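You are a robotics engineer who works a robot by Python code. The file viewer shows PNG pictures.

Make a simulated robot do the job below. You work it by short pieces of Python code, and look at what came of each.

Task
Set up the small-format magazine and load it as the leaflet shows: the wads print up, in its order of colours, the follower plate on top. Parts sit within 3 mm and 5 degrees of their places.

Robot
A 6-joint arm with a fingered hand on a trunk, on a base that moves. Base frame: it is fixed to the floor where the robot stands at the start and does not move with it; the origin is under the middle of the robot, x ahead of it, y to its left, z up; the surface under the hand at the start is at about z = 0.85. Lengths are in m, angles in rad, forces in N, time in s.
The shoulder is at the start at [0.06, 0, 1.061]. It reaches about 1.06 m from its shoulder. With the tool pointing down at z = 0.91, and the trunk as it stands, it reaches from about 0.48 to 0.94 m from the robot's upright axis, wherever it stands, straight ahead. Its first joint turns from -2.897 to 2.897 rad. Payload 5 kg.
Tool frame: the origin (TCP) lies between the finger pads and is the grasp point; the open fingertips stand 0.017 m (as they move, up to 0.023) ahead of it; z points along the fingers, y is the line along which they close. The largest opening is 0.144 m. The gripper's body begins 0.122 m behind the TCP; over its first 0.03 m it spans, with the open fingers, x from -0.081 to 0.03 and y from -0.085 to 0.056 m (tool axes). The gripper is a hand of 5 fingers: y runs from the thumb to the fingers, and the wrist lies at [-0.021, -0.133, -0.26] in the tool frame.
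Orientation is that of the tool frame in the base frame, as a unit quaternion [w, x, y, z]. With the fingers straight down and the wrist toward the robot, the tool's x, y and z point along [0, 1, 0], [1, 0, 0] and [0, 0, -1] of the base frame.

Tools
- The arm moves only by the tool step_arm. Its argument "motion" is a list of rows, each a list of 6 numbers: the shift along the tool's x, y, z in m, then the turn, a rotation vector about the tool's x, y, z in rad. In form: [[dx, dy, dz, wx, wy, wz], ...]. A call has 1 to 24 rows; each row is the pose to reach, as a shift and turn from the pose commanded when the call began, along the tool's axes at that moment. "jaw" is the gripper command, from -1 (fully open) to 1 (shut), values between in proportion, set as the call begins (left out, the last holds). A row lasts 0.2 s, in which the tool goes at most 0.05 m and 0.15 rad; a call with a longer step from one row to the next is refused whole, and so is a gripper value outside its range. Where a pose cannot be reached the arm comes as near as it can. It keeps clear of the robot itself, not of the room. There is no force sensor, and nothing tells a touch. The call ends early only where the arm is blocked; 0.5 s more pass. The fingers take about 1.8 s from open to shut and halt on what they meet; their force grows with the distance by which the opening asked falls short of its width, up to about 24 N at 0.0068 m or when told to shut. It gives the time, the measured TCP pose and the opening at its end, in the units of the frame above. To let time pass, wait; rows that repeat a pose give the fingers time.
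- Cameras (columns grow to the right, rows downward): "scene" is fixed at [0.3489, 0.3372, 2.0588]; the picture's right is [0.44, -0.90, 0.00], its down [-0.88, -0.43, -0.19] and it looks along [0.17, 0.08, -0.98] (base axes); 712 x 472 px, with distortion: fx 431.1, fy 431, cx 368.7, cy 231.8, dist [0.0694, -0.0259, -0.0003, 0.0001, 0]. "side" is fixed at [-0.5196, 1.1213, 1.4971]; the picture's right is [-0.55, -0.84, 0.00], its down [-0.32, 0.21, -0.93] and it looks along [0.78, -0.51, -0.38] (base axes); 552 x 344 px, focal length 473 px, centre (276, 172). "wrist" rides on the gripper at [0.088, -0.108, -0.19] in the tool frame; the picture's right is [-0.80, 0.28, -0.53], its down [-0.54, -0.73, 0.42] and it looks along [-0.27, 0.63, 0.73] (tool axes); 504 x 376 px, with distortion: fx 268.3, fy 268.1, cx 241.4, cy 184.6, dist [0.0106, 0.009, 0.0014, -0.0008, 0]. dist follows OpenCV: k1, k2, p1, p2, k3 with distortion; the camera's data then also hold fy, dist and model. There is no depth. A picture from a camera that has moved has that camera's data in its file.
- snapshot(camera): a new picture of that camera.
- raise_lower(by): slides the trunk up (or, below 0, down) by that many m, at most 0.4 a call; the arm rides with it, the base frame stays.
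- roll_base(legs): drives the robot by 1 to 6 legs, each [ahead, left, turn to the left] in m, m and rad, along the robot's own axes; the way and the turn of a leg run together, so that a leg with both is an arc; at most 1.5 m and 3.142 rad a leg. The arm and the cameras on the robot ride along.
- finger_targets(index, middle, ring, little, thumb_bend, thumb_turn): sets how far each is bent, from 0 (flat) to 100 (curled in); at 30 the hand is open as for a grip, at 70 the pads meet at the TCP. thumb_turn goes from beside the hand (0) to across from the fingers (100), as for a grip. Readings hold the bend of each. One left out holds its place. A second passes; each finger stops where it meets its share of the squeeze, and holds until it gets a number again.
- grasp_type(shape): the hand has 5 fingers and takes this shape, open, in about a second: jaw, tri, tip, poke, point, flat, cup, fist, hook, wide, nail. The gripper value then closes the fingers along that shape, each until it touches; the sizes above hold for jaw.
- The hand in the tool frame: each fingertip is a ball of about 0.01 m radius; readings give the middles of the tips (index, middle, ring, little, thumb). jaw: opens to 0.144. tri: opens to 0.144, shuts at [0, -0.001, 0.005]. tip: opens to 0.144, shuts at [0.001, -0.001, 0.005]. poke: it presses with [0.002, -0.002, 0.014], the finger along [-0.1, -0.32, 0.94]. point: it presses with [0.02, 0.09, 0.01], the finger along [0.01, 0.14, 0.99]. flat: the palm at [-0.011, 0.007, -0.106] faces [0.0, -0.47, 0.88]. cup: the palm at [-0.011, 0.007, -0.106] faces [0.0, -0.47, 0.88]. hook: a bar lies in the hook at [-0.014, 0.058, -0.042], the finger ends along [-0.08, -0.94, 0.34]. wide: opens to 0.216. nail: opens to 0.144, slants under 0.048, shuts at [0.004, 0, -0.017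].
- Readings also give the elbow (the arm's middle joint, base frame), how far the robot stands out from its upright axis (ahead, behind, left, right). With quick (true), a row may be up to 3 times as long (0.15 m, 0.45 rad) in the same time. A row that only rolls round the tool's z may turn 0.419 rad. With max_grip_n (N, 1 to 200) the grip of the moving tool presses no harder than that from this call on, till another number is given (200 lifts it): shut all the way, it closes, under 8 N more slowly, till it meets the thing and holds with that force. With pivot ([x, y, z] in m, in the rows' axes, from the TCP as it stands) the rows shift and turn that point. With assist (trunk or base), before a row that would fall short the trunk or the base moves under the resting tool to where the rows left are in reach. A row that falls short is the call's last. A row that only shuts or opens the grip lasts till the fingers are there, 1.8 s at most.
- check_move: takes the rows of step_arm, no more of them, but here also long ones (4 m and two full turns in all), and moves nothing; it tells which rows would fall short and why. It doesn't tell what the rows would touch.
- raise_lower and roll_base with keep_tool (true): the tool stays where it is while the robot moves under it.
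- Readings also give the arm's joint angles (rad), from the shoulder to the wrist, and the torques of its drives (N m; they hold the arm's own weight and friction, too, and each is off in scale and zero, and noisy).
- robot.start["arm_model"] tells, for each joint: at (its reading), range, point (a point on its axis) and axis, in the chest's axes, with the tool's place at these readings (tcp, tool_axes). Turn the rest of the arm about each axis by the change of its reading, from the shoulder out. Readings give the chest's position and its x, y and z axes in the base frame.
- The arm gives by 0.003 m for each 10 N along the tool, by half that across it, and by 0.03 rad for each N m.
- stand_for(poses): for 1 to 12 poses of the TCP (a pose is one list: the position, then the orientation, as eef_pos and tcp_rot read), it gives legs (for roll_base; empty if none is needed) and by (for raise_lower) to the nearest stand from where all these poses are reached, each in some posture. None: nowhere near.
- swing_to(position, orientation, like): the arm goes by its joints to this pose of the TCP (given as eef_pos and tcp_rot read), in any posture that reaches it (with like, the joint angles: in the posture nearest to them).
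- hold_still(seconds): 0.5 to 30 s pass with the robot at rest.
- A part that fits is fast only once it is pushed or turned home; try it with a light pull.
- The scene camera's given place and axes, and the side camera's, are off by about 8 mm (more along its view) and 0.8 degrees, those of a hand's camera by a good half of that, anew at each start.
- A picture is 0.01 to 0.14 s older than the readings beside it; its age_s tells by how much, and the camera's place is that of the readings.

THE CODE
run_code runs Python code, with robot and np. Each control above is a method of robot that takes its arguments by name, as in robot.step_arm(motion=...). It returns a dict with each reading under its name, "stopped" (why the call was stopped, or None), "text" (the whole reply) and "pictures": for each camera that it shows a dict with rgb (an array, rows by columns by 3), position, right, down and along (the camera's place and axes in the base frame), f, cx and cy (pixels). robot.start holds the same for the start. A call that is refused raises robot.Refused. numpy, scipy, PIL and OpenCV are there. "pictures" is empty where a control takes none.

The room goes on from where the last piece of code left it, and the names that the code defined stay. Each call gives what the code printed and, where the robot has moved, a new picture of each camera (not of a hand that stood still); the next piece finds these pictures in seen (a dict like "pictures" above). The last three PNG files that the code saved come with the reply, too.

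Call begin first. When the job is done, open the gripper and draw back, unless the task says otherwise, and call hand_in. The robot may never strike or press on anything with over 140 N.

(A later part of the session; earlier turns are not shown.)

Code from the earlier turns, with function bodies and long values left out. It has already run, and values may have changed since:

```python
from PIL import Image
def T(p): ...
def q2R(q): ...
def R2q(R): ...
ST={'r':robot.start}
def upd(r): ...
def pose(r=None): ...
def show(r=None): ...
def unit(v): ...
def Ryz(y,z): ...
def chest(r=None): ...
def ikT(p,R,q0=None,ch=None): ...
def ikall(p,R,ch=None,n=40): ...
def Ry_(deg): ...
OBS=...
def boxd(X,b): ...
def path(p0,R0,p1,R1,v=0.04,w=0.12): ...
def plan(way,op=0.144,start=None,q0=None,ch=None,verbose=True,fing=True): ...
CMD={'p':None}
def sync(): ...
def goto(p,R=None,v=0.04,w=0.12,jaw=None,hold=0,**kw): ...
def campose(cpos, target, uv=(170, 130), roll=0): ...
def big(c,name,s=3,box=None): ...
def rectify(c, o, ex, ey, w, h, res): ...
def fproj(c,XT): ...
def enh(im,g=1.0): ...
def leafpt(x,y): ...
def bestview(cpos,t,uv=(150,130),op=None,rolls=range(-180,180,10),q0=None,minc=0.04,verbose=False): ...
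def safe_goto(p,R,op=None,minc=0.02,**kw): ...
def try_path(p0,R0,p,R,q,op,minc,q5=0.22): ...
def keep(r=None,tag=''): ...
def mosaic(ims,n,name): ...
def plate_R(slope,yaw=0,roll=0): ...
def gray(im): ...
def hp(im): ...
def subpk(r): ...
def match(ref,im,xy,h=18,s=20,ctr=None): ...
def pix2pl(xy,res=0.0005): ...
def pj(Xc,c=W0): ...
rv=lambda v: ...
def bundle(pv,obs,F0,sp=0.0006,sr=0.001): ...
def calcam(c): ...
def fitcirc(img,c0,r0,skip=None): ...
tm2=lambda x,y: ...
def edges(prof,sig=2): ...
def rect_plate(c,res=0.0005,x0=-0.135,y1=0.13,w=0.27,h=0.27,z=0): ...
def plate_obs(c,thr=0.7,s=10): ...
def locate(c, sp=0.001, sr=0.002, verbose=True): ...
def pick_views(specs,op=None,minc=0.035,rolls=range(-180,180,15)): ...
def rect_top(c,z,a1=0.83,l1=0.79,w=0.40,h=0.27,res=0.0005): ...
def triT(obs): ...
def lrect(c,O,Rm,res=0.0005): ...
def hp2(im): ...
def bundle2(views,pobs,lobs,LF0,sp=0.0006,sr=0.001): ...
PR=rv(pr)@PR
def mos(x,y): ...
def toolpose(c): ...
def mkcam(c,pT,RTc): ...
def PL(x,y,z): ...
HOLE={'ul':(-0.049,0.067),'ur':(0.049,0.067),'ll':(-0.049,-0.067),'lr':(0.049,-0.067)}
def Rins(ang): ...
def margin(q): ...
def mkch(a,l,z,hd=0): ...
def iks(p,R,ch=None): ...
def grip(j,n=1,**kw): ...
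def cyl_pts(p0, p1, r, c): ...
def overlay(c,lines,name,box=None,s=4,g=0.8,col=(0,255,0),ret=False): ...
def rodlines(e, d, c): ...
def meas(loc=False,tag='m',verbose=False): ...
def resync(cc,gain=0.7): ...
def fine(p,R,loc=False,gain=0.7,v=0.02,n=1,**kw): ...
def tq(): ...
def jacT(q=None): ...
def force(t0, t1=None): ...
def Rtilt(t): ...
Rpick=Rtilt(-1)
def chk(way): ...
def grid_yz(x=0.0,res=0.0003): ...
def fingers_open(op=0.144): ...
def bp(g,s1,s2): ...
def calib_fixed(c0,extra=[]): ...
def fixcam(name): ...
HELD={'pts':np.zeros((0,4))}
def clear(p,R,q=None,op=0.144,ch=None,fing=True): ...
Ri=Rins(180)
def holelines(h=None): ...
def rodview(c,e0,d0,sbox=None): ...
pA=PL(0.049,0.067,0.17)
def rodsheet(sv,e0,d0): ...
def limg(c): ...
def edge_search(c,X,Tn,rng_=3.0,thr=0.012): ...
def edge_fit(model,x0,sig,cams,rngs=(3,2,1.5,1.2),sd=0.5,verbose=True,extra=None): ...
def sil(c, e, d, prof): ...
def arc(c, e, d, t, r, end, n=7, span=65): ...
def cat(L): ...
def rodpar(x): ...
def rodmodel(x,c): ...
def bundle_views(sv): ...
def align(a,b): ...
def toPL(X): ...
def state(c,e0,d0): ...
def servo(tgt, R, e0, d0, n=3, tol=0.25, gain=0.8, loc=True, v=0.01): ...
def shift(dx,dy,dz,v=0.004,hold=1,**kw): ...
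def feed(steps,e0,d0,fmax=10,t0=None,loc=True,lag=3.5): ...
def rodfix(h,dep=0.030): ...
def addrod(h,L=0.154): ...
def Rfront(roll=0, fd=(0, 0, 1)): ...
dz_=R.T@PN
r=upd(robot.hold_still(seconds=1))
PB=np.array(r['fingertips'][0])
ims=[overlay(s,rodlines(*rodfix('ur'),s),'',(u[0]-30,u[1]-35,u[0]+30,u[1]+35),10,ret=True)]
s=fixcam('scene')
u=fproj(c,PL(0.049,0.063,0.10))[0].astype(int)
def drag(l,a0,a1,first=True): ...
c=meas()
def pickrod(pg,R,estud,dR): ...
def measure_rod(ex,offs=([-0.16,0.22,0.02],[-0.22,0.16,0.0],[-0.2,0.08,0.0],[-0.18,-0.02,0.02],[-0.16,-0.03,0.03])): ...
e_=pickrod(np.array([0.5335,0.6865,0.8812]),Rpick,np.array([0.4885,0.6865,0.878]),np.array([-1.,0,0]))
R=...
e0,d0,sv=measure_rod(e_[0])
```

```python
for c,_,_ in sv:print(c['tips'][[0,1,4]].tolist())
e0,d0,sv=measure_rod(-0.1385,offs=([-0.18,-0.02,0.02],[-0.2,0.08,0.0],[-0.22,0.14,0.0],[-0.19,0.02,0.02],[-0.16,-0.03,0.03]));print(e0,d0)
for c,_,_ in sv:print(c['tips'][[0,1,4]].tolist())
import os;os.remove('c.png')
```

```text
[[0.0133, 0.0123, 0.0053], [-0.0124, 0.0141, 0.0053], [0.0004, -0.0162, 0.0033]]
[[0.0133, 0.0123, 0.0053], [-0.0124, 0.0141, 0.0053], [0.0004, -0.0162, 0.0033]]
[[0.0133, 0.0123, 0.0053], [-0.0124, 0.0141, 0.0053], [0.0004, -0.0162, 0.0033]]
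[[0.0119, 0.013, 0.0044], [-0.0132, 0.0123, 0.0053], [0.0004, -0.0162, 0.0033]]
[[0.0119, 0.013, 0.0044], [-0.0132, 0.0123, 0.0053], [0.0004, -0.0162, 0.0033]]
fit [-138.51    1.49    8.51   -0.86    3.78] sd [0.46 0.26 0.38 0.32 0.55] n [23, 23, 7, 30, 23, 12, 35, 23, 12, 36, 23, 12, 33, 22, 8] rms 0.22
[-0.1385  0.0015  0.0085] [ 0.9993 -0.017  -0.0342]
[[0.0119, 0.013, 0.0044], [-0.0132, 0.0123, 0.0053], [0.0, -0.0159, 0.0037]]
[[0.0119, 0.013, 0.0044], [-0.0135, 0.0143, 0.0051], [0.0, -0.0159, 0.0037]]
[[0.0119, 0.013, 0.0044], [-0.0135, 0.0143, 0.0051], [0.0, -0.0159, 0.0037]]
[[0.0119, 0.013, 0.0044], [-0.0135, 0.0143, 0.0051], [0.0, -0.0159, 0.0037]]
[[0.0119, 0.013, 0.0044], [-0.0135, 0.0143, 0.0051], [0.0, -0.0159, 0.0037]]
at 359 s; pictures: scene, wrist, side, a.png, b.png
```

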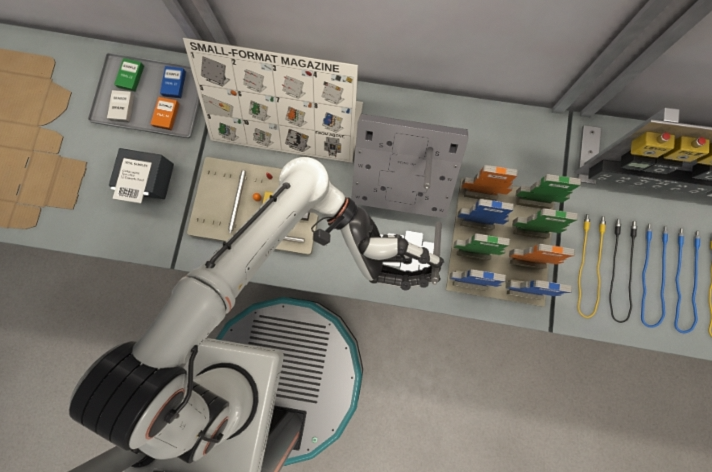

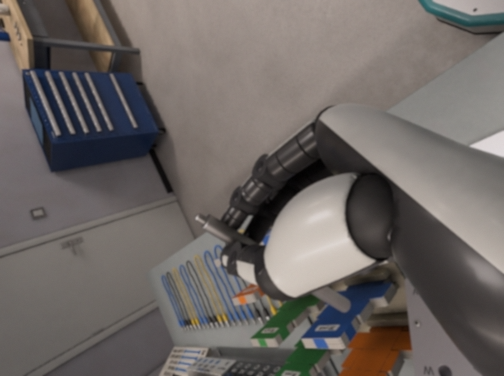

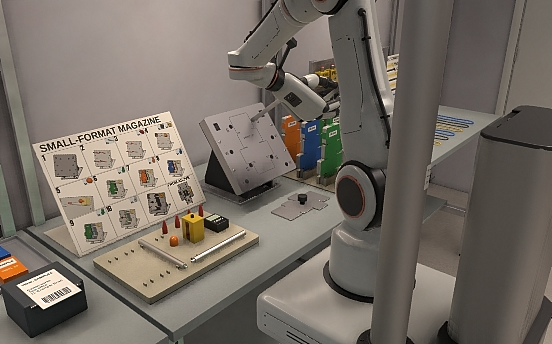

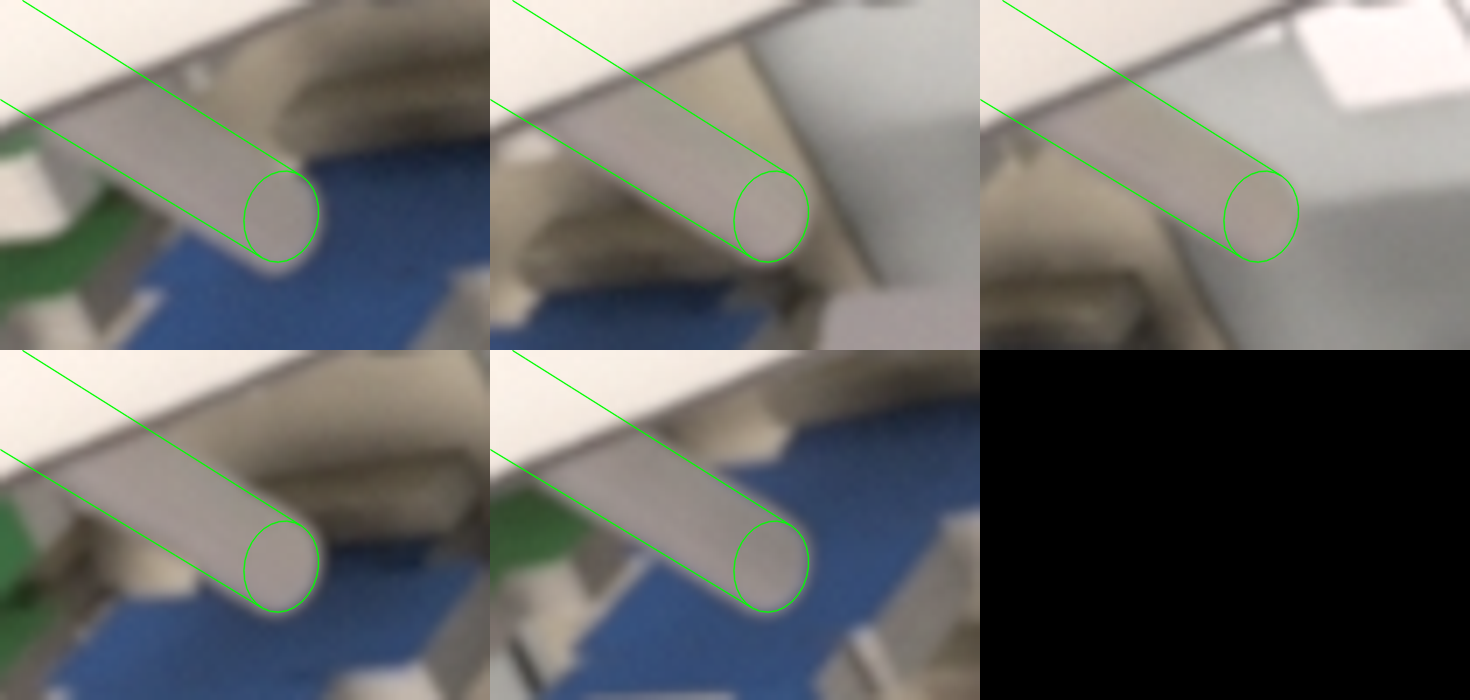

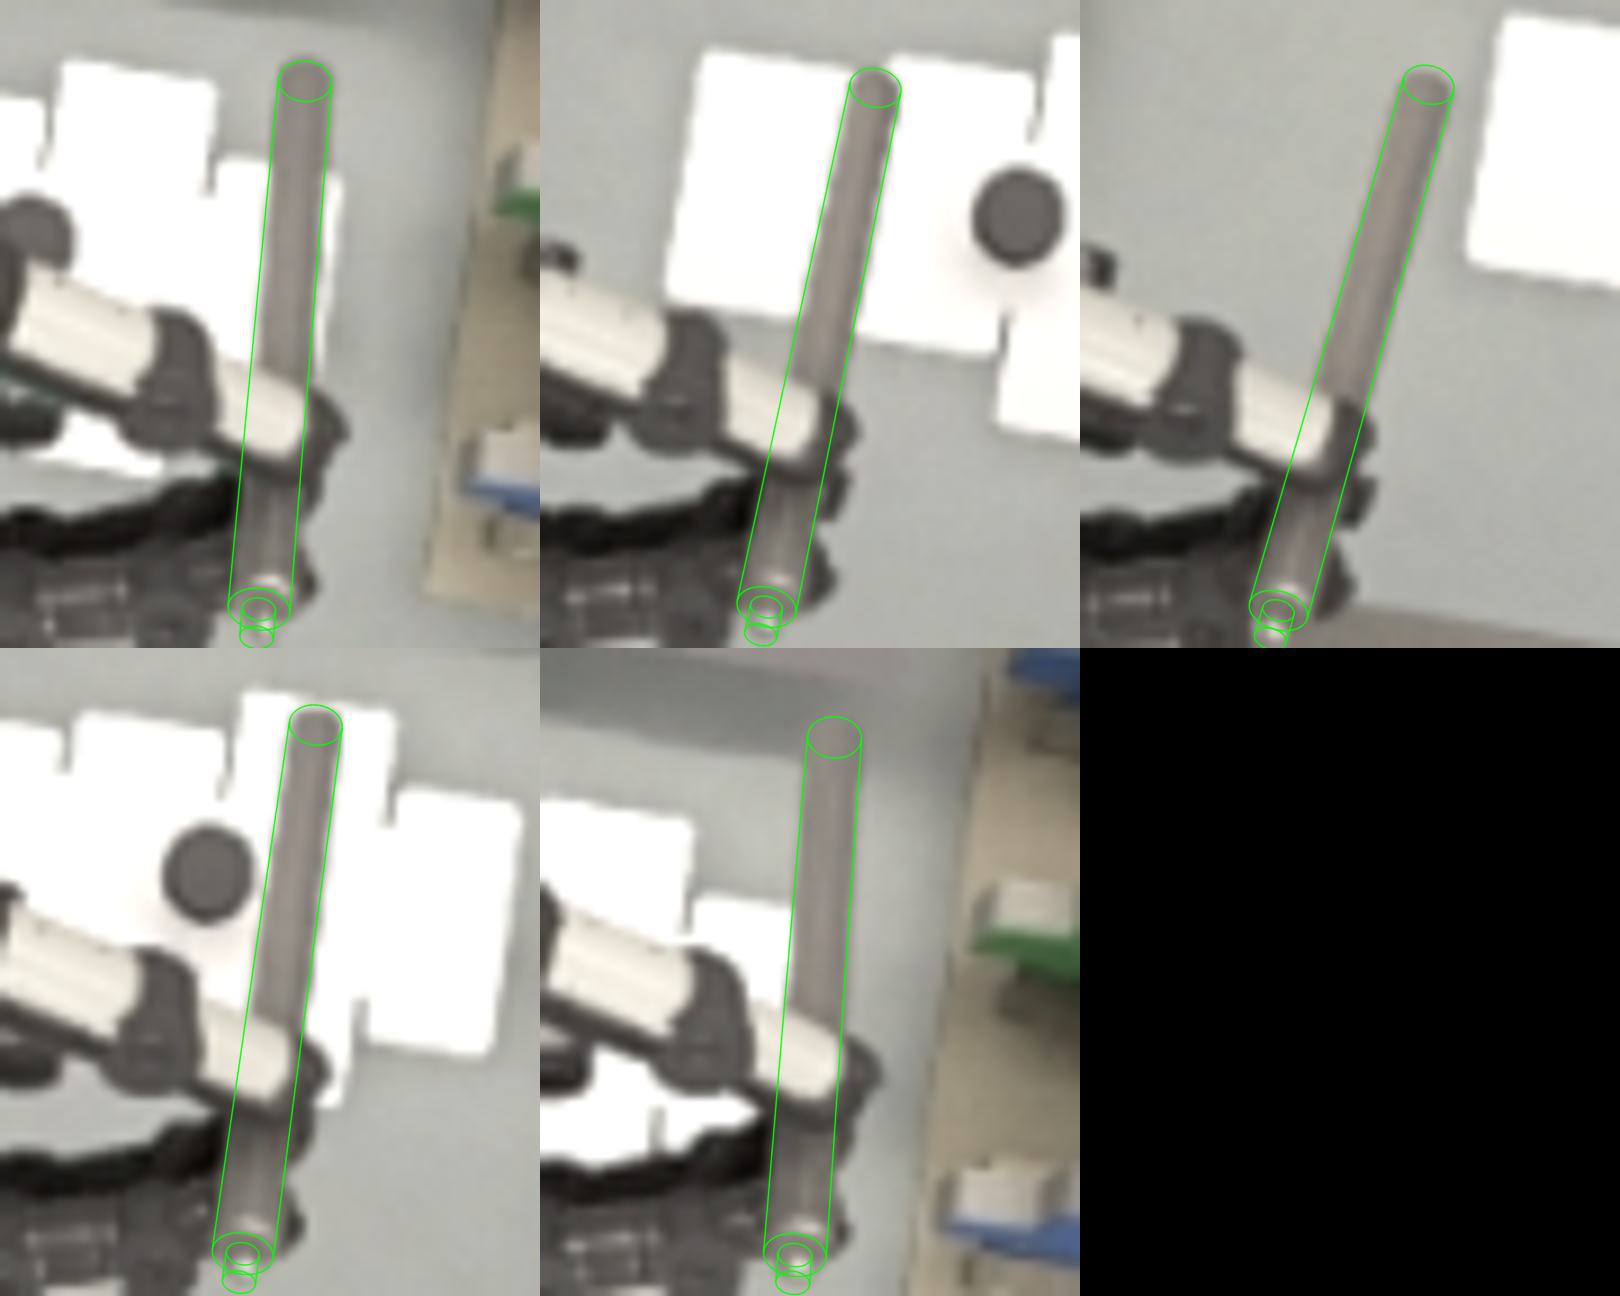

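```python
x=edge_fit(rodmodel,[*e0,-0.0009,0.0038],[0.001,0.005,0.005,0.003,0.003],bundle_views(sv[1:]));e0,d0=rodpar(x)
def approach_rod(hn,e0,d0):
    h=HOLE[hn];Rr=Ri@align(d0,[1,0,0])
    safe_goto(PL(*h,0.09)-Rr@e0,Rr,op=0.012,v=0.025,minc=0.012);safe_goto(PL(*h,0.02)-Rr@e0,Rr,op=0.012,v=0.015,minc=0.005)
    servo((*h,0.008),Rr,e0,d0,n=1)
    c=servo((*h,0.003),Rr,e0,d0) if False else None
    shift(0,0,-5);c=meas(True)
    for i in range(3):
        e,a=state(c,e0,d0);err=e-np.array([*h,0.003])*1000;print(' err',np.round(err,2),np.round(a,2))
        if np.linalg.norm(err[:2])<0.25:break
        shift(*(-0.8*err));c=meas(True,verbose=True)
    rodpic(c,e0,d0);print(c['tips'][[0,1,4]].tolist());return c
def rodpic(c,e0,d0):
    e=c['tp']+c['tR']@e0;d=c['tR']@d0;u=fproj(c,e)[0].astype(int);bx=(u[0]-35,u[1]-30,u[0]+30,u[1]+25)
    mosaic([overlay(c,L,'',bx,12,ret=True,g=1.2) for L in ([],rodlines(e,d,c)+holelines())],2,'a.png')
c=approach_rod('lr',e0,d0)
```

```text
fit [-138.45    1.53    8.5    -0.8     3.81] sd [0.49 0.28 0.4  0.34 0.59] n [31, 23, 12, 35, 23, 12, 36, 23, 12, 34, 22, 8] rms 0.22
locate n=4 dp [-0.33  0.13 -0.39] dr [-0.05  0.05  0.11] rms 0.11
 err [-0.01 -0.55  1.74] tilt [-0.16 -0.06]
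 err [0.89 0.45 0.16] tilt [-0.13 -0.07]
 err [0.94 0.59 0.16] [-0.2   0.01]
locate n=4 dp [-0.1  -0.31 -0.08] dr [-0.01  0.    0.03] rms 0.08
 err [ 0.45 -0.05 -0.45] [-0.18 -0.04]
locate n=4 dp [-0.15 -0.38 -0.03] dr [ 0.01 -0.   -0.01] rms 0.06
 err [ 0.4   0.06 -0.34] [-0.12 -0.06]
locate n=4 dp [-0.5  -0.26 -0.17] dr [-0.    0.01  0.  ] rms 0.10
[[0.0126, 0.0137, 0.0053], [-0.0135, 0.0143, 0.0051], [-0.0001, -0.0161, 0.0038]]
at 366 s; pictures: scene, wrist, side, a.png
```

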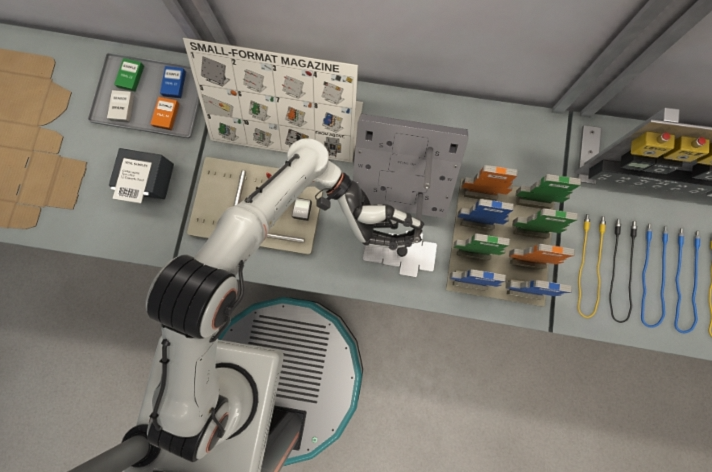

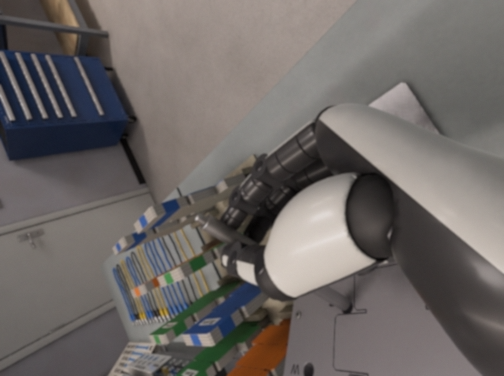

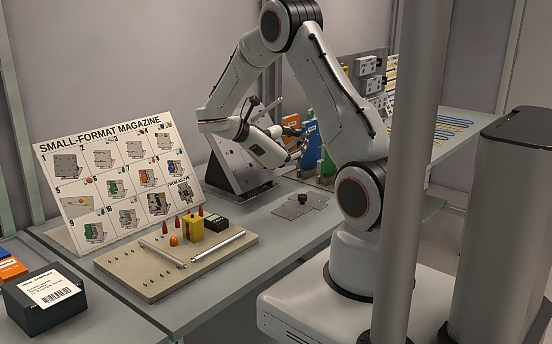

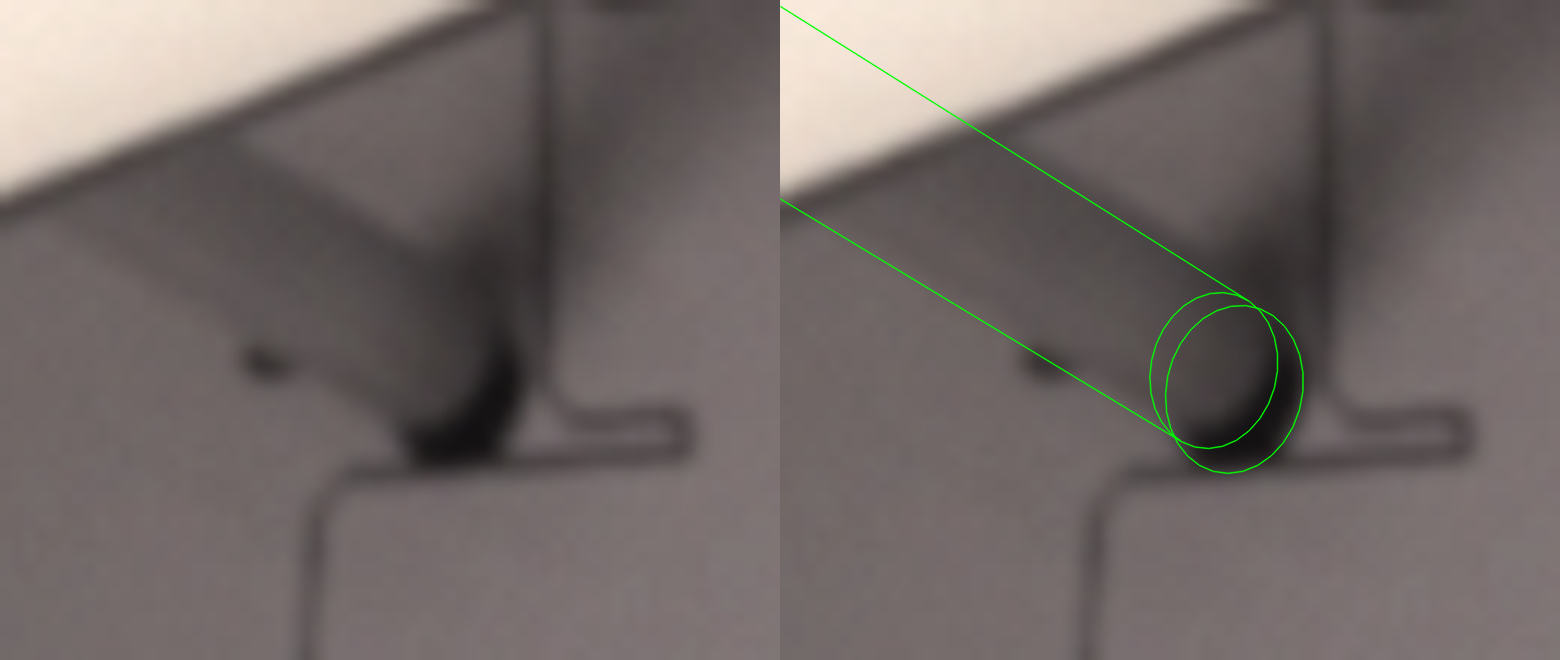

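```python
def refit_rod(c,e0,d0,sig=0.002):
    cam=dict(c);cam['kind']='wrist';p0=e0-d0*e0[0]/d0[0]
    x=edge_fit(rodmodel,[*e0,p0[1],p0[2]],[0.0001,sig,0.0005,0.0005,0.0005],[cam],rngs=(2.5,2,1.5));return rodpar(x)
_es=edge_search
def edge_search(c,X,Tn,rng_=3.0,thr=None): return _es(c,X,Tn,rng_,thr or c.get('thr',0.012))
c['thr']=0.004
e0,d0=refit_rod(c,e0,d0);rodpic(c,e0,d0)
e,a=state(c,e0,d0);err=e-np.array([*HOLE['lr'],0.003])*1000;print(err)
shift(-err[0],-err[1],0)
c,tq0=feed([1.5,1.5,1.5,1.5,2,2],e0,d0,fmax=5,lag=2.5)
```

```text
fit [-138.41    3.5     9.35   -0.78    3.84] sd [0.1  0.23 0.3  0.27 0.44] n [36] rms 0.51
[ 0.2588 -2.1352  0.3342]
e [ 48.9 -67.1   2. ] tilt [-0.5  0.8] F [0. 0. 0.] lag 0.0 op 0.0095
e [ 49.4 -67.3   0.2] tilt [-0.5  0.8] F [ 0.2 -0.5 -1.6] lag -0.3 op 0.0095
e [ 49.7 -67.3  -1.3] tilt [-0.5  0.8] F [ 0.4 -0.4 -1.5] lag -0.3 op 0.0095
e [ 49.9 -67.2  -3.3] tilt [-0.5  0.7] F [-0.9 -0.5  0.1] lag -0.8 op 0.0095
e [ 50.  -67.2  -4.9] tilt [-0.5  0.8] F [-0.3 -0.1  0.1] lag -0.4 op 0.0095
e [ 50.1 -67.4  -6.4] tilt [-0.5  0.7] F [-0.2 -0.4  0.1] lag 0.1 op 0.0095
at 370 s; pictures: scene, wrist, side, a.png
```

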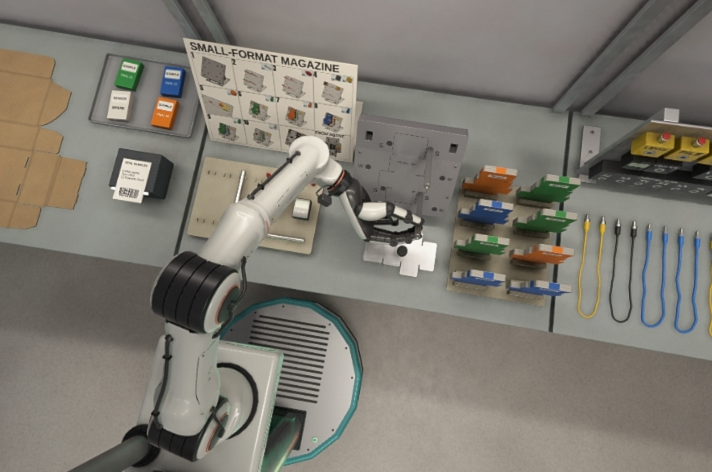

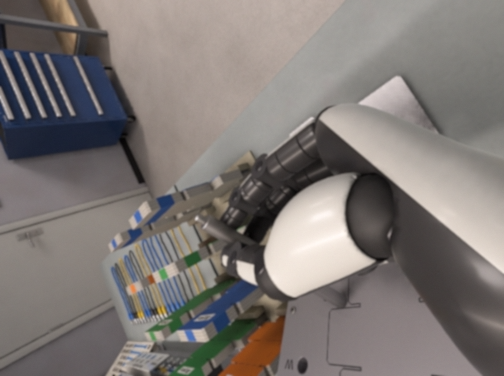

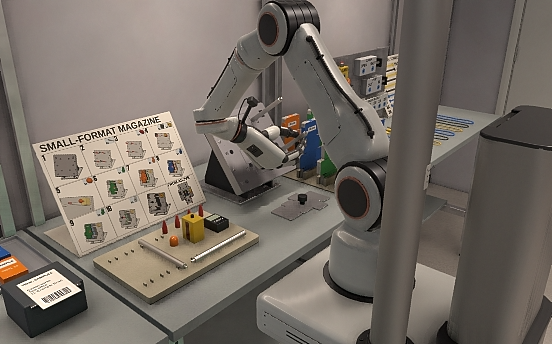

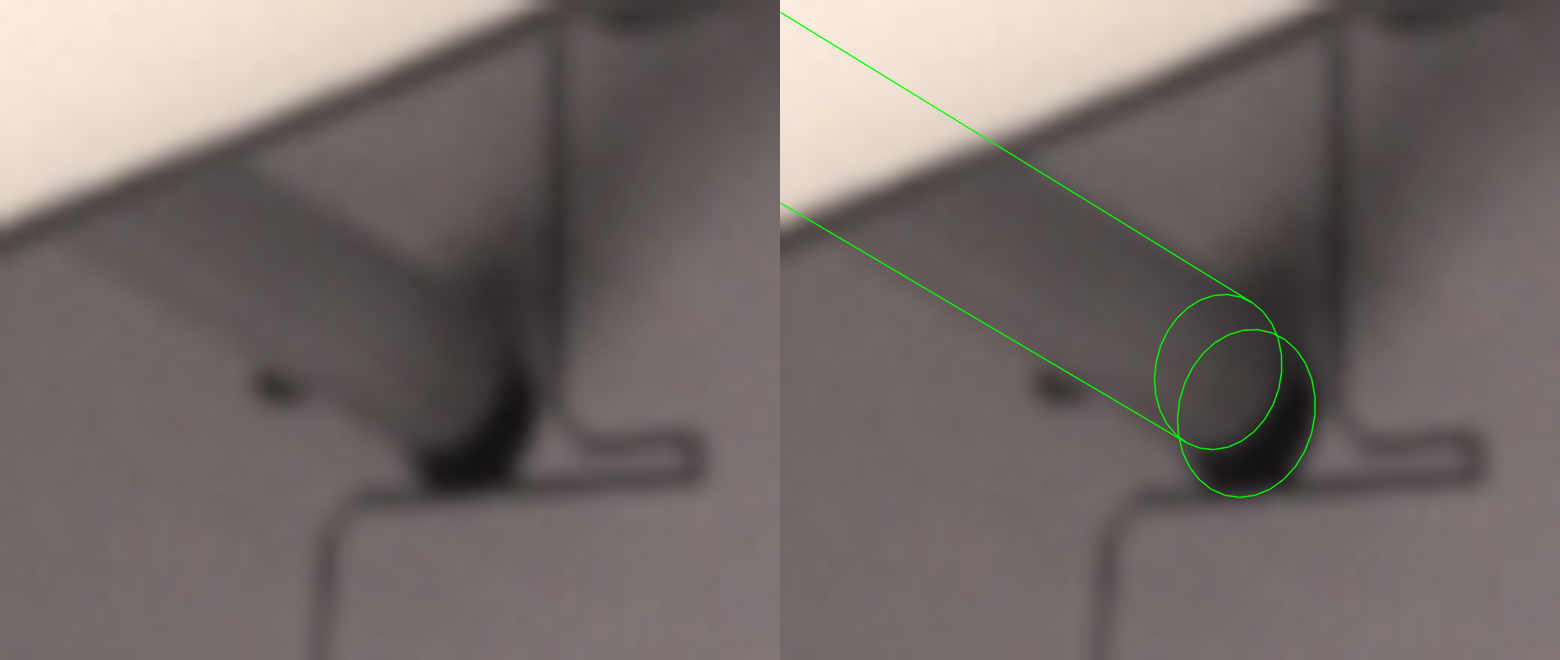

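```python
def finish_rod(hn,e0,d0,tq0):
    shift(0,0,-16,v=0.003)
    c,_=feed([2]*9,e0,d0,fmax=9,t0=tq0,lag=4.5)
    shift(0,0,3.5);grip(0.6);HELD['pts']=np.zeros((0,4));c=meas(True)
    ims=[overlay(c,rodlines(*rodfix(hn),c),'',(170,190,270,270),7,ret=True)]
    shift(-45,0,0,v=0.01);addrod(hn);c=meas(True);u=fproj(c,PL(*HOLE[hn],0.13))[0].astype(int)
    ims.append(overlay(c,rodlines(*rodfix(hn),c),'',(u[0]-40,u[1]-40,u[0]+60,u[1]+40),7,ret=True));mosaic(ims,2,'a.png')
    safe_goto(CMD['p']+PR@[-0.02,0,0.09],CMD['R'],op=0.03,minc=0.005,v=0.025)
shift(-0.6,0.3,0)
finish_rod('lr',e0,d0,tq0)
```

```text
e [ 49.6 -66.9 -24.7] tilt [-0.5  0.7] F [ 0.  -1.9 -1.6] lag 0.0 op 0.0092
e [ 49.6 -67.2 -26.7] tilt [-0.6  0.8] F [-0.2 -2.  -2.1] lag 0.0 op 0.0091
e [ 49.5 -67.1 -28.6] tilt [-0.5  0.8] F [ 1.3 -2.5 -2.8] lag 0.1 op 0.0091
e [ 49.3 -67.2 -29.4] tilt [-0.7  0.7] F [ 0.6 -2.5  1.7] lag 1.3 op 0.0091
e [ 49.7 -67.6 -29.9] tilt [-0.8  0.7] F [ 1.4 -2.9  5.9] lag 2.8 op 0.0091
e [ 50.5 -67.3 -30.3] tilt [-0.9  0.7] F [ 1.1 -3.3 10.1] lag 4.4 op 0.0091
at 380 s; pictures: scene, wrist, side, a.png
```

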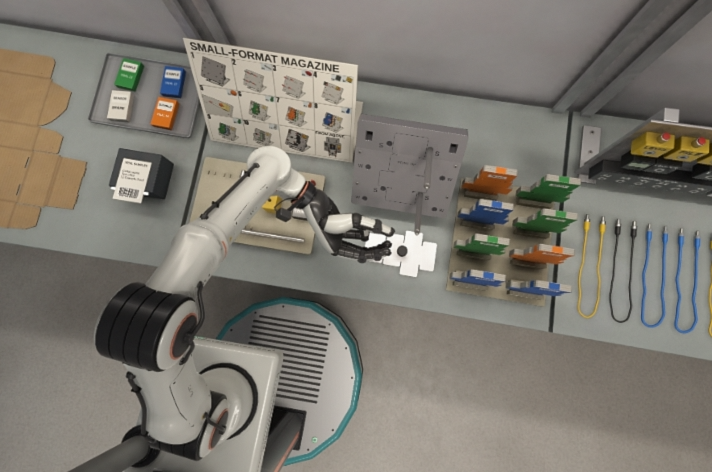

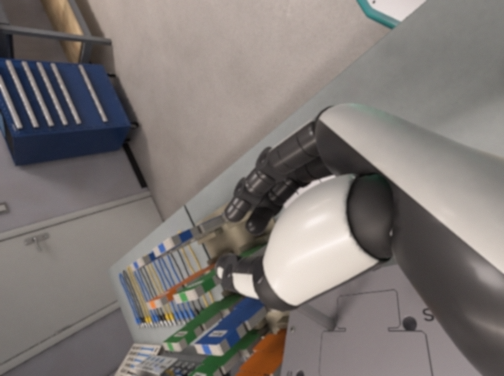

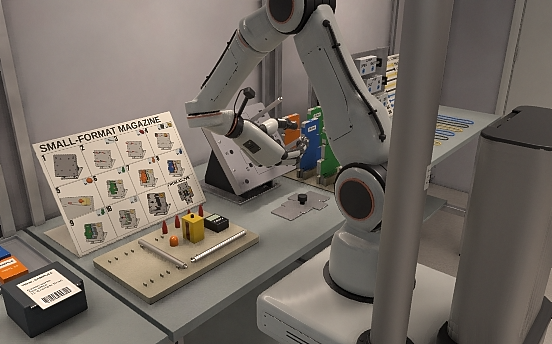

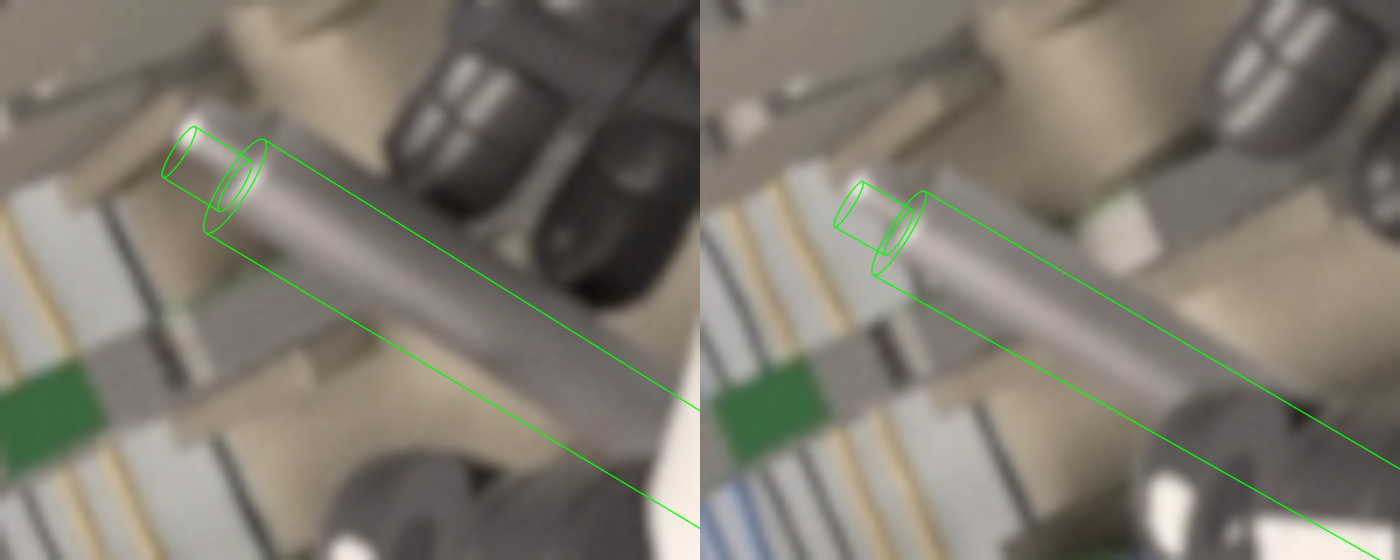

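```python
OBS['lamp']=(np.array([0.6925,0.5885,0.885]),np.eye(3),np.array([0.011,0.011,0.014]))
OBS['counter']=(np.array([0.678,0.4547,0.883]),np.eye(3),np.array([0.027,0.0215,0.012]))
OBS['tips']=(np.array([0.758,0.502,0.89]),np.eye(3),np.array([0.007,0.07,0.02]))
grip(0.66)
for p,R in [(np.array([0.58,0.45,1.17]),Ryz([0,0.5,-0.87],[0,-0.87,-0.5])),(np.array([0.62,0.62,1.10]),Rpick)]: safe_goto(p,R,op=0.025)
print(clear(np.array([0.665,0.640,0.887]),Rpick,None,0.025))
drag(0.640,0.665,0.634);drag(0.640,0.665,0.634,False);drag(0.640,0.665,0.635,False)
goto([0.635,0.640,0.92],v=0.015);goto([0.55,0.640,0.95],hold=1);c=meas()
Image.fromarray(enh(rect_top(c,0.878,a1=0.72,l1=0.72,w=0.2,h=0.27,res=0.00025),0.8)).save('a.png')
```

```text
{'table': (0.021, 11), 'wall': (0.353, 7), 'leaf': (0.142, 25), 'plate': (0.2, 2), 'rack': (0.451, 2), 'tray': (0.001, 11), 'yellow': (0.025, 22), 'board': (0.743, 2), 'printer': (0.131, 16), 'rod_ur': (0.315, 2), 'rod_lr': (0.327, 2), 'lamp': (0.006, 20), 'counter': (0.112, 22), 'tips': (0.074, 27)}
fine err [-0.54 -1.21  0.54] [-0.08 -0.15 -0.06]
drag 0.0087 [ 0.0155  0.0139 -0.0137]
drag 0.0101 [ 0.0132  0.011  -0.0156]
drag 0.0061 [ 0.0112  0.0112 -0.0162]
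at 409 s; pictures: scene, wrist, side, a.png
```

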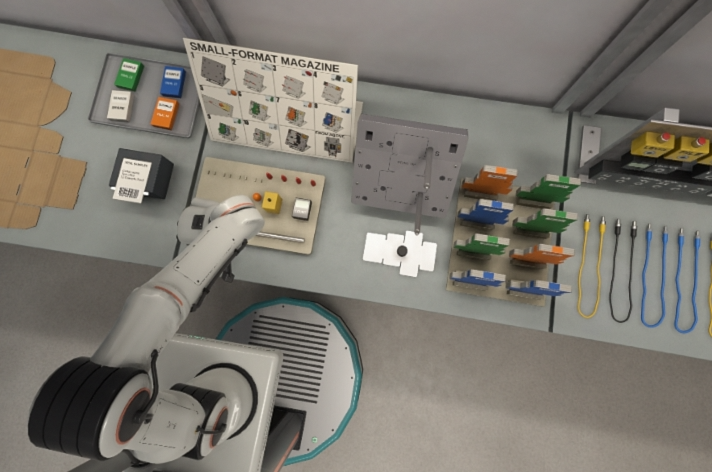

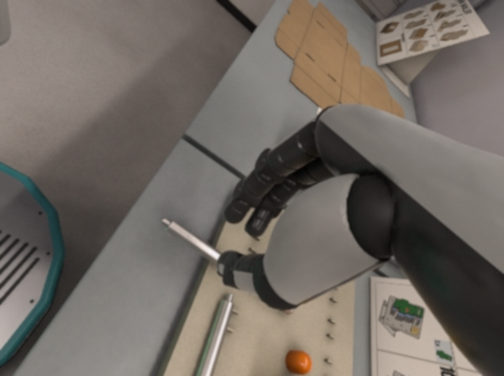

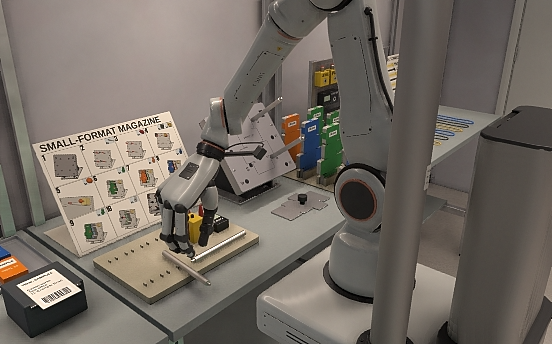

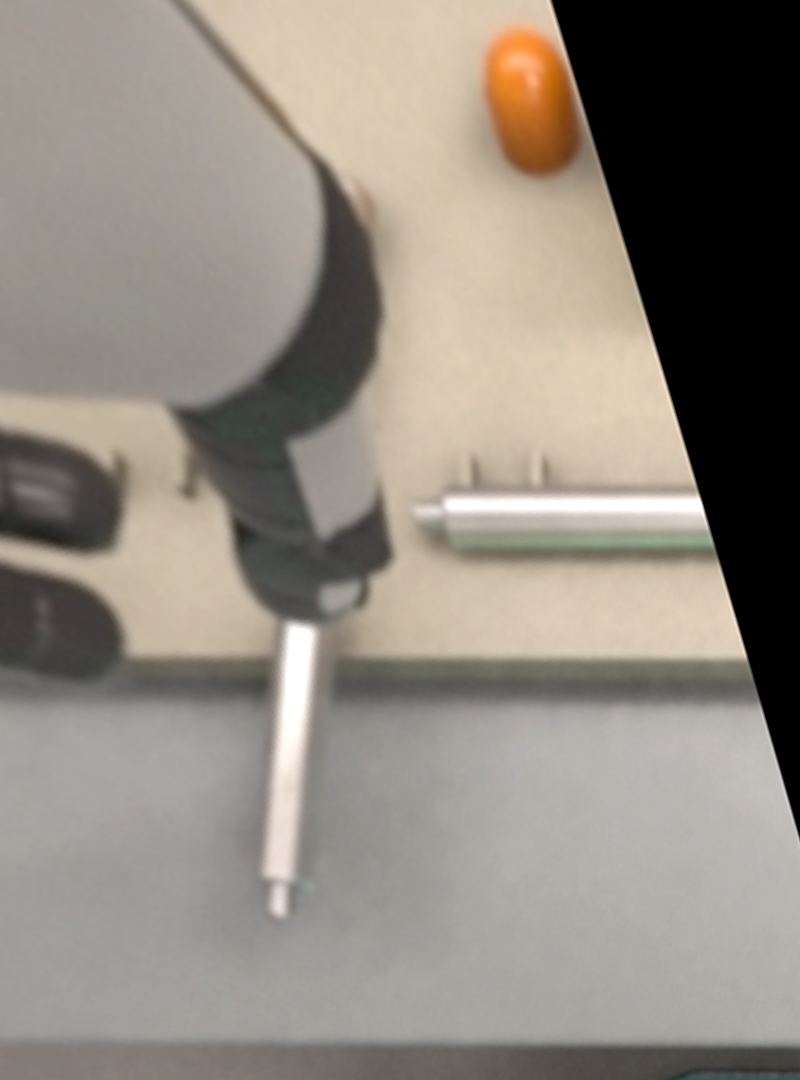

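```python
dR=unit([-0.997,0.077,0]);Rk=align([-1,0,0],dR)@Rpick
e_=pickrod(np.array([0.5335,0.6462,0.8812]),Rk,np.array([0.4905,0.6492,0.878]),dR)
for p,R in [(np.array([0.58,0.62,1.12]),Rpick),(np.array([0.54,0.47,1.19]),Ryz([0,0.5,-0.87],[0,-0.87,-0.5]))]: safe_goto(p,R,op=0.012,v=0.025,w=0.07)
MO=([-0.20,0.18,0.02],[-0.22,0.14,0.03],[-0.23,0.08,0.04],[-0.22,0.02,0.06],[-0.20,-0.03,0.07])
print([min(clear(pA+o,Ri,None,0.012).values()) for o in MO])
e0,d0,sv=measure_rod(e_[0],MO);print(e0,d0);os.remove('c.png')
for c,_,_ in sv:print(c['tips'][[0,1,4]].tolist())
```

```text
fine err [ 0.46 -0.58 -0.24] [ 0.26  0.2  -0.29]
grip 0.0068 [[0.0131, 0.0133, 0.0066], [-0.0115, 0.0144, 0.0063], [0.0007, -0.016, 0.0046]] [-0.1402 -0.0001  0.0035]
lifted 0.0069 [[0.0131, 0.0133, 0.0066], [-0.0115, 0.0144, 0.0063], [0.0007, -0.016, 0.0046]]
[(0.172, 28), (0.143, 28), (0.106, 28), (0.093, 28), (0.097, 28)]
fit [-138.76    4.65    5.56   -0.45    5.34] sd [0.48 0.29 0.38 0.31 0.55] n [31, 23, 11, 34, 23, 12, 28, 23, 11, 12, 18, 10, 18, 22, 8] rms 0.24
[-0.1388  0.0047  0.0056] [ 0.9993 -0.0367 -0.0016]
[[0.0131, 0.0133, 0.0066], [-0.0112, 0.0139, 0.0054], [0.0013, -0.0162, 0.0036]]
[[0.0131, 0.0133, 0.0066], [-0.0112, 0.0139, 0.0054], [0.0013, -0.0162, 0.0036]]
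[[0.0131, 0.0133, 0.0066], [-0.0112, 0.0139, 0.0054], [0.0013, -0.0162, 0.0036]]
[[0.0122, 0.0127, 0.0056], [-0.0103, 0.0127, 0.0053], [0.0013, -0.0162, 0.0036]]
[[0.0122, 0.0127, 0.0056], [-0.0103, 0.0127, 0.0053], [0.0013, -0.0162, 0.0036]]
at 429 s; pictures: scene, wrist, side, a.png, b.png
```

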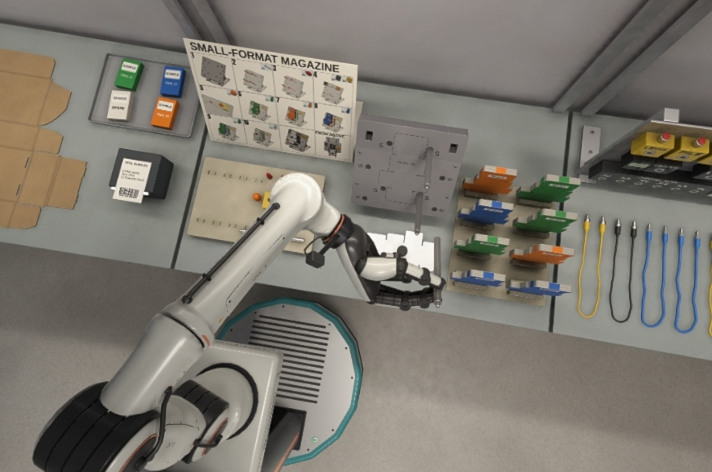

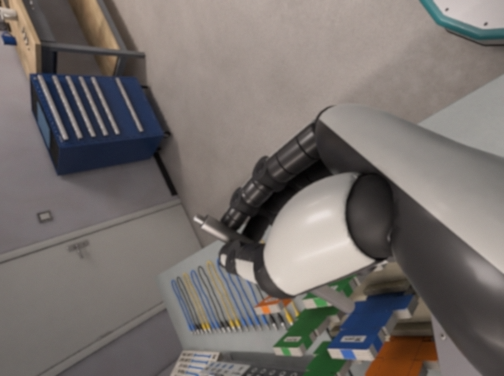

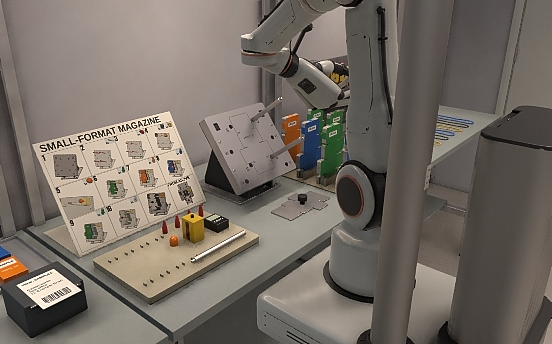

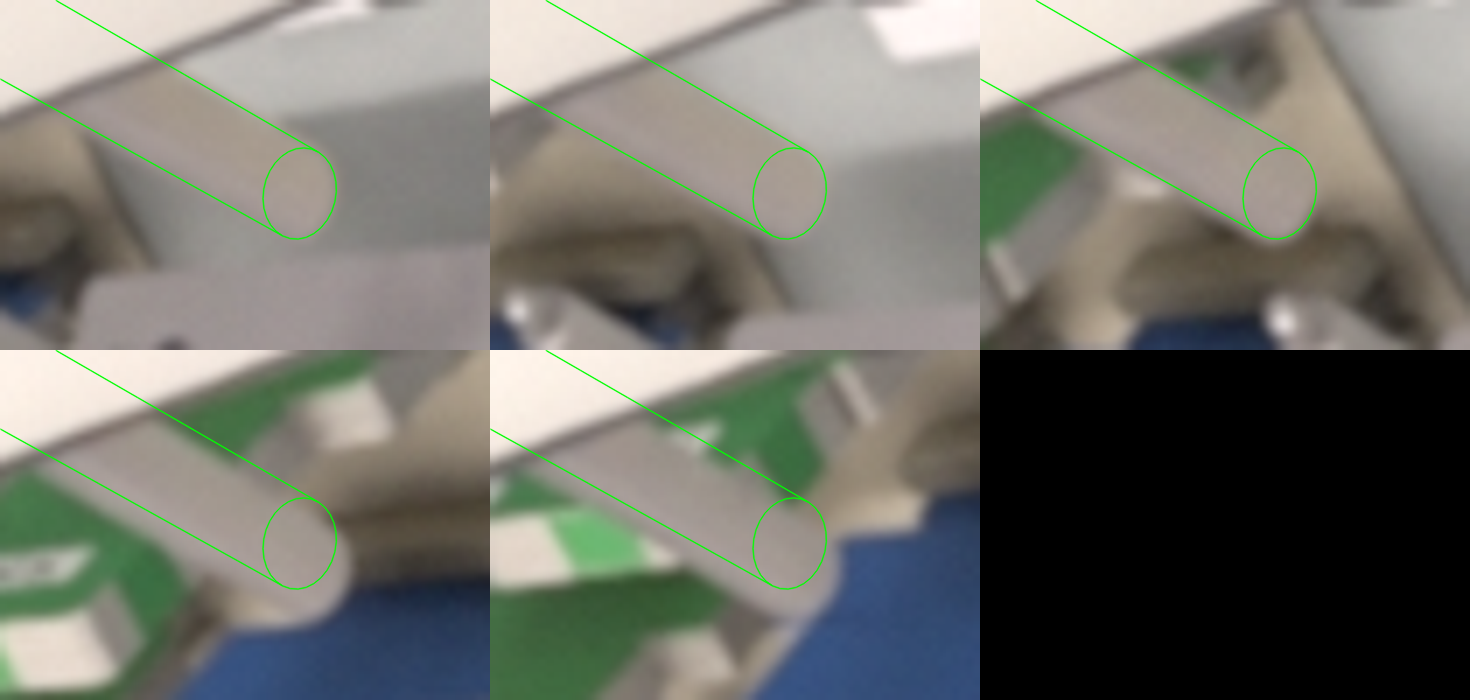

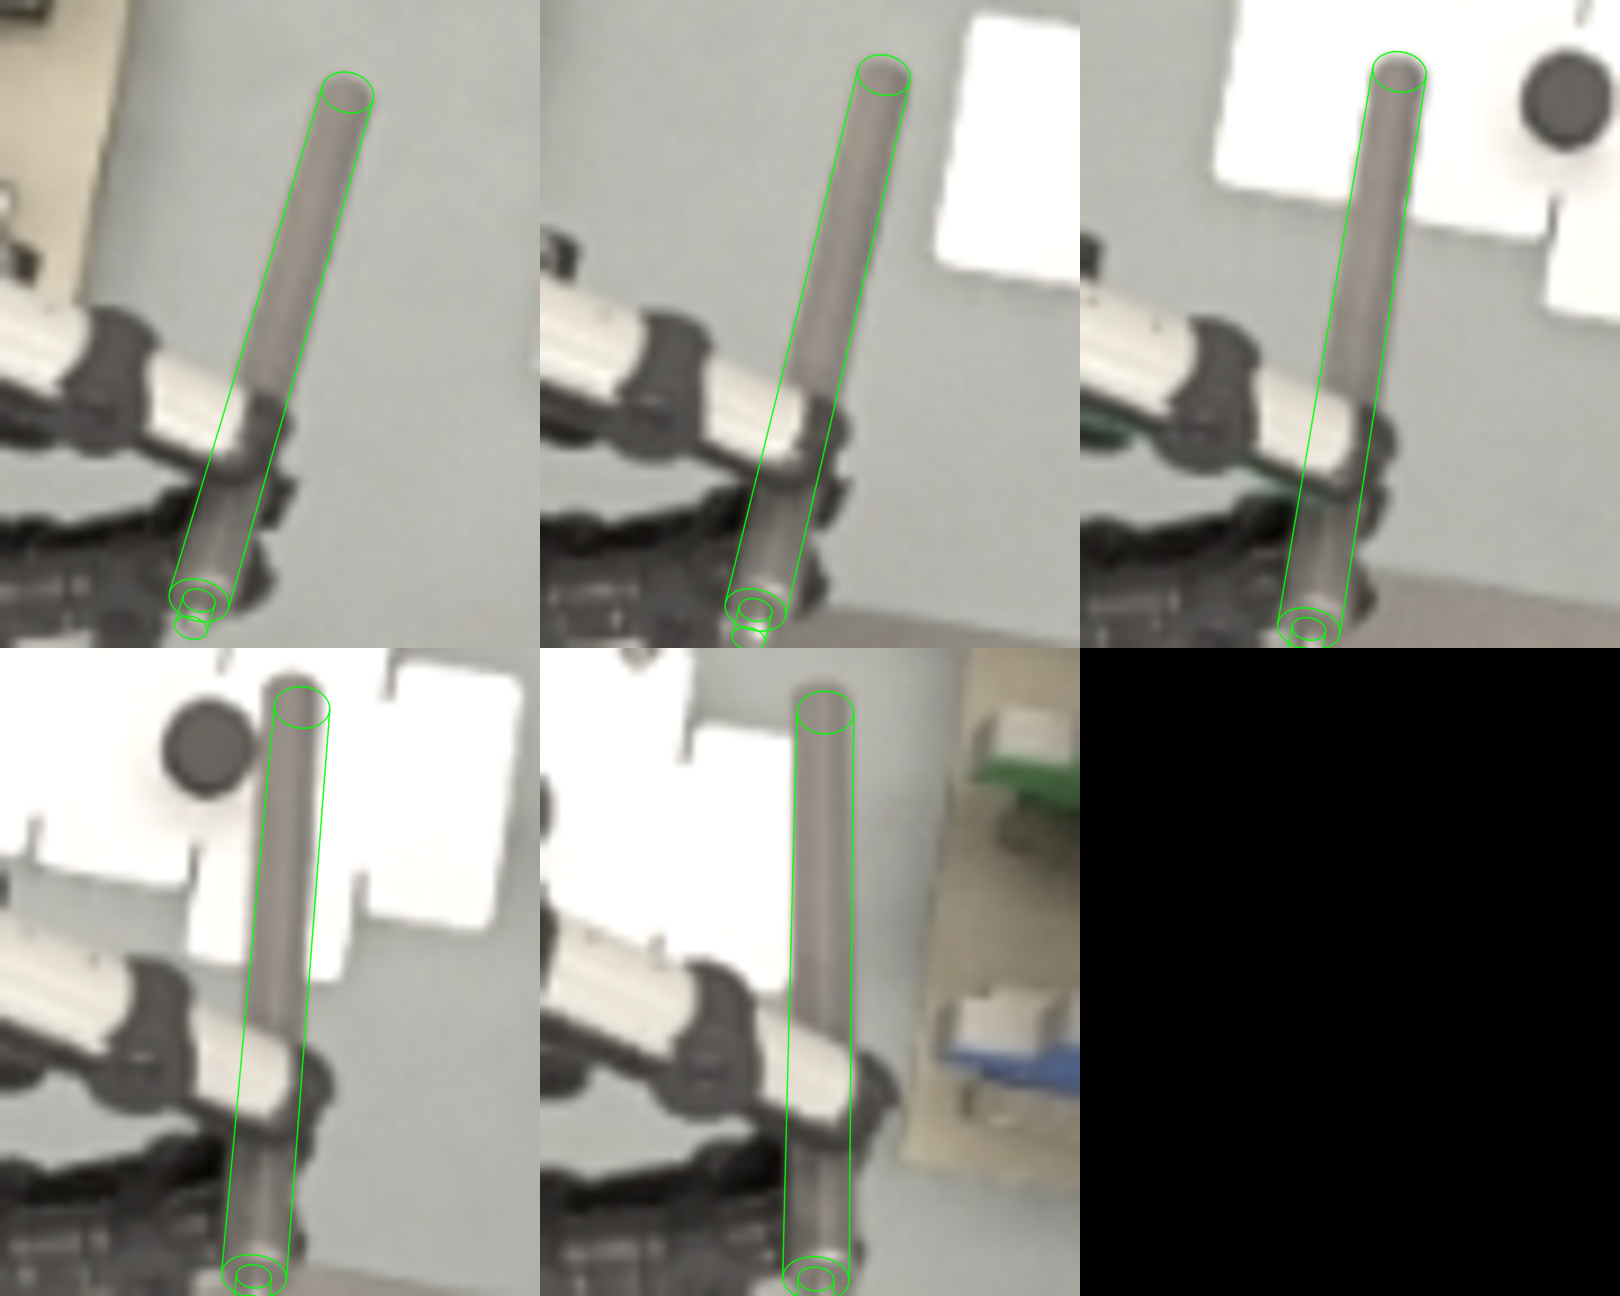

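```python
x=edge_fit(rodmodel,[-0.139,0.001,0.004,-0.0008,0.005],[0.0005,0.005,0.005,0.001,0.001],bundle_views(sv[-1:]),rngs=(4,3,2,1.5));e0,d0=rodpar(x)
c=approach_rod('ul',e0,d0);c['thr']=0.004
e1,d1=refit_rod(c,e0,d0);rodpic(c,e1,d1)
e,a=state(c,e1,d1);err=e-np.array([*HOLE['ul'],0.003])*1000;print(err,a)
```

```text
fit [-139.04    0.23    3.8    -0.55    5.57] sd [0.45 0.38 0.48 0.46 0.75] n [36, 23, 8] rms 0.23
locate n=4 dp [ 0.42 -0.26 -0.36] dr [-0.02  0.   -0.02] rms 0.07
 err [ 1.9  -1.9   0.46] tilt [-0.07  0.24]
 err [ 0.29 -0.81  0.2 ] tilt [-0.01  0.33]
 err [ 0.31 -0.98 -0.37] [-0.06  0.3 ]
locate n=4 dp [-0.39  0.15 -0.38] dr [-0.02  0.03  0.04] rms 0.07
 err [0.03 1.53 0.51] [ 0.06 -0.11]
locate n=4 dp [ 0.32 -0.24 -0.62] dr [-0.01  0.04  0.04] rms 0.10
 err [ 0.18 -0.13  0.05] [-0.01 -0.09]
[[0.0134, 0.0125, 0.0061], [-0.0122, 0.0137, 0.005], [0.0013, -0.0162, 0.0036]]
fit [-139.      3.12    4.79   -0.53    5.62] sd [0.1  0.24 0.3  0.28 0.44] n [35] rms 0.56
[ 1.1624 -3.0242  0.0814] [-0.3936  1.0906]
at 437 s; pictures: scene, wrist, side, a.png
```

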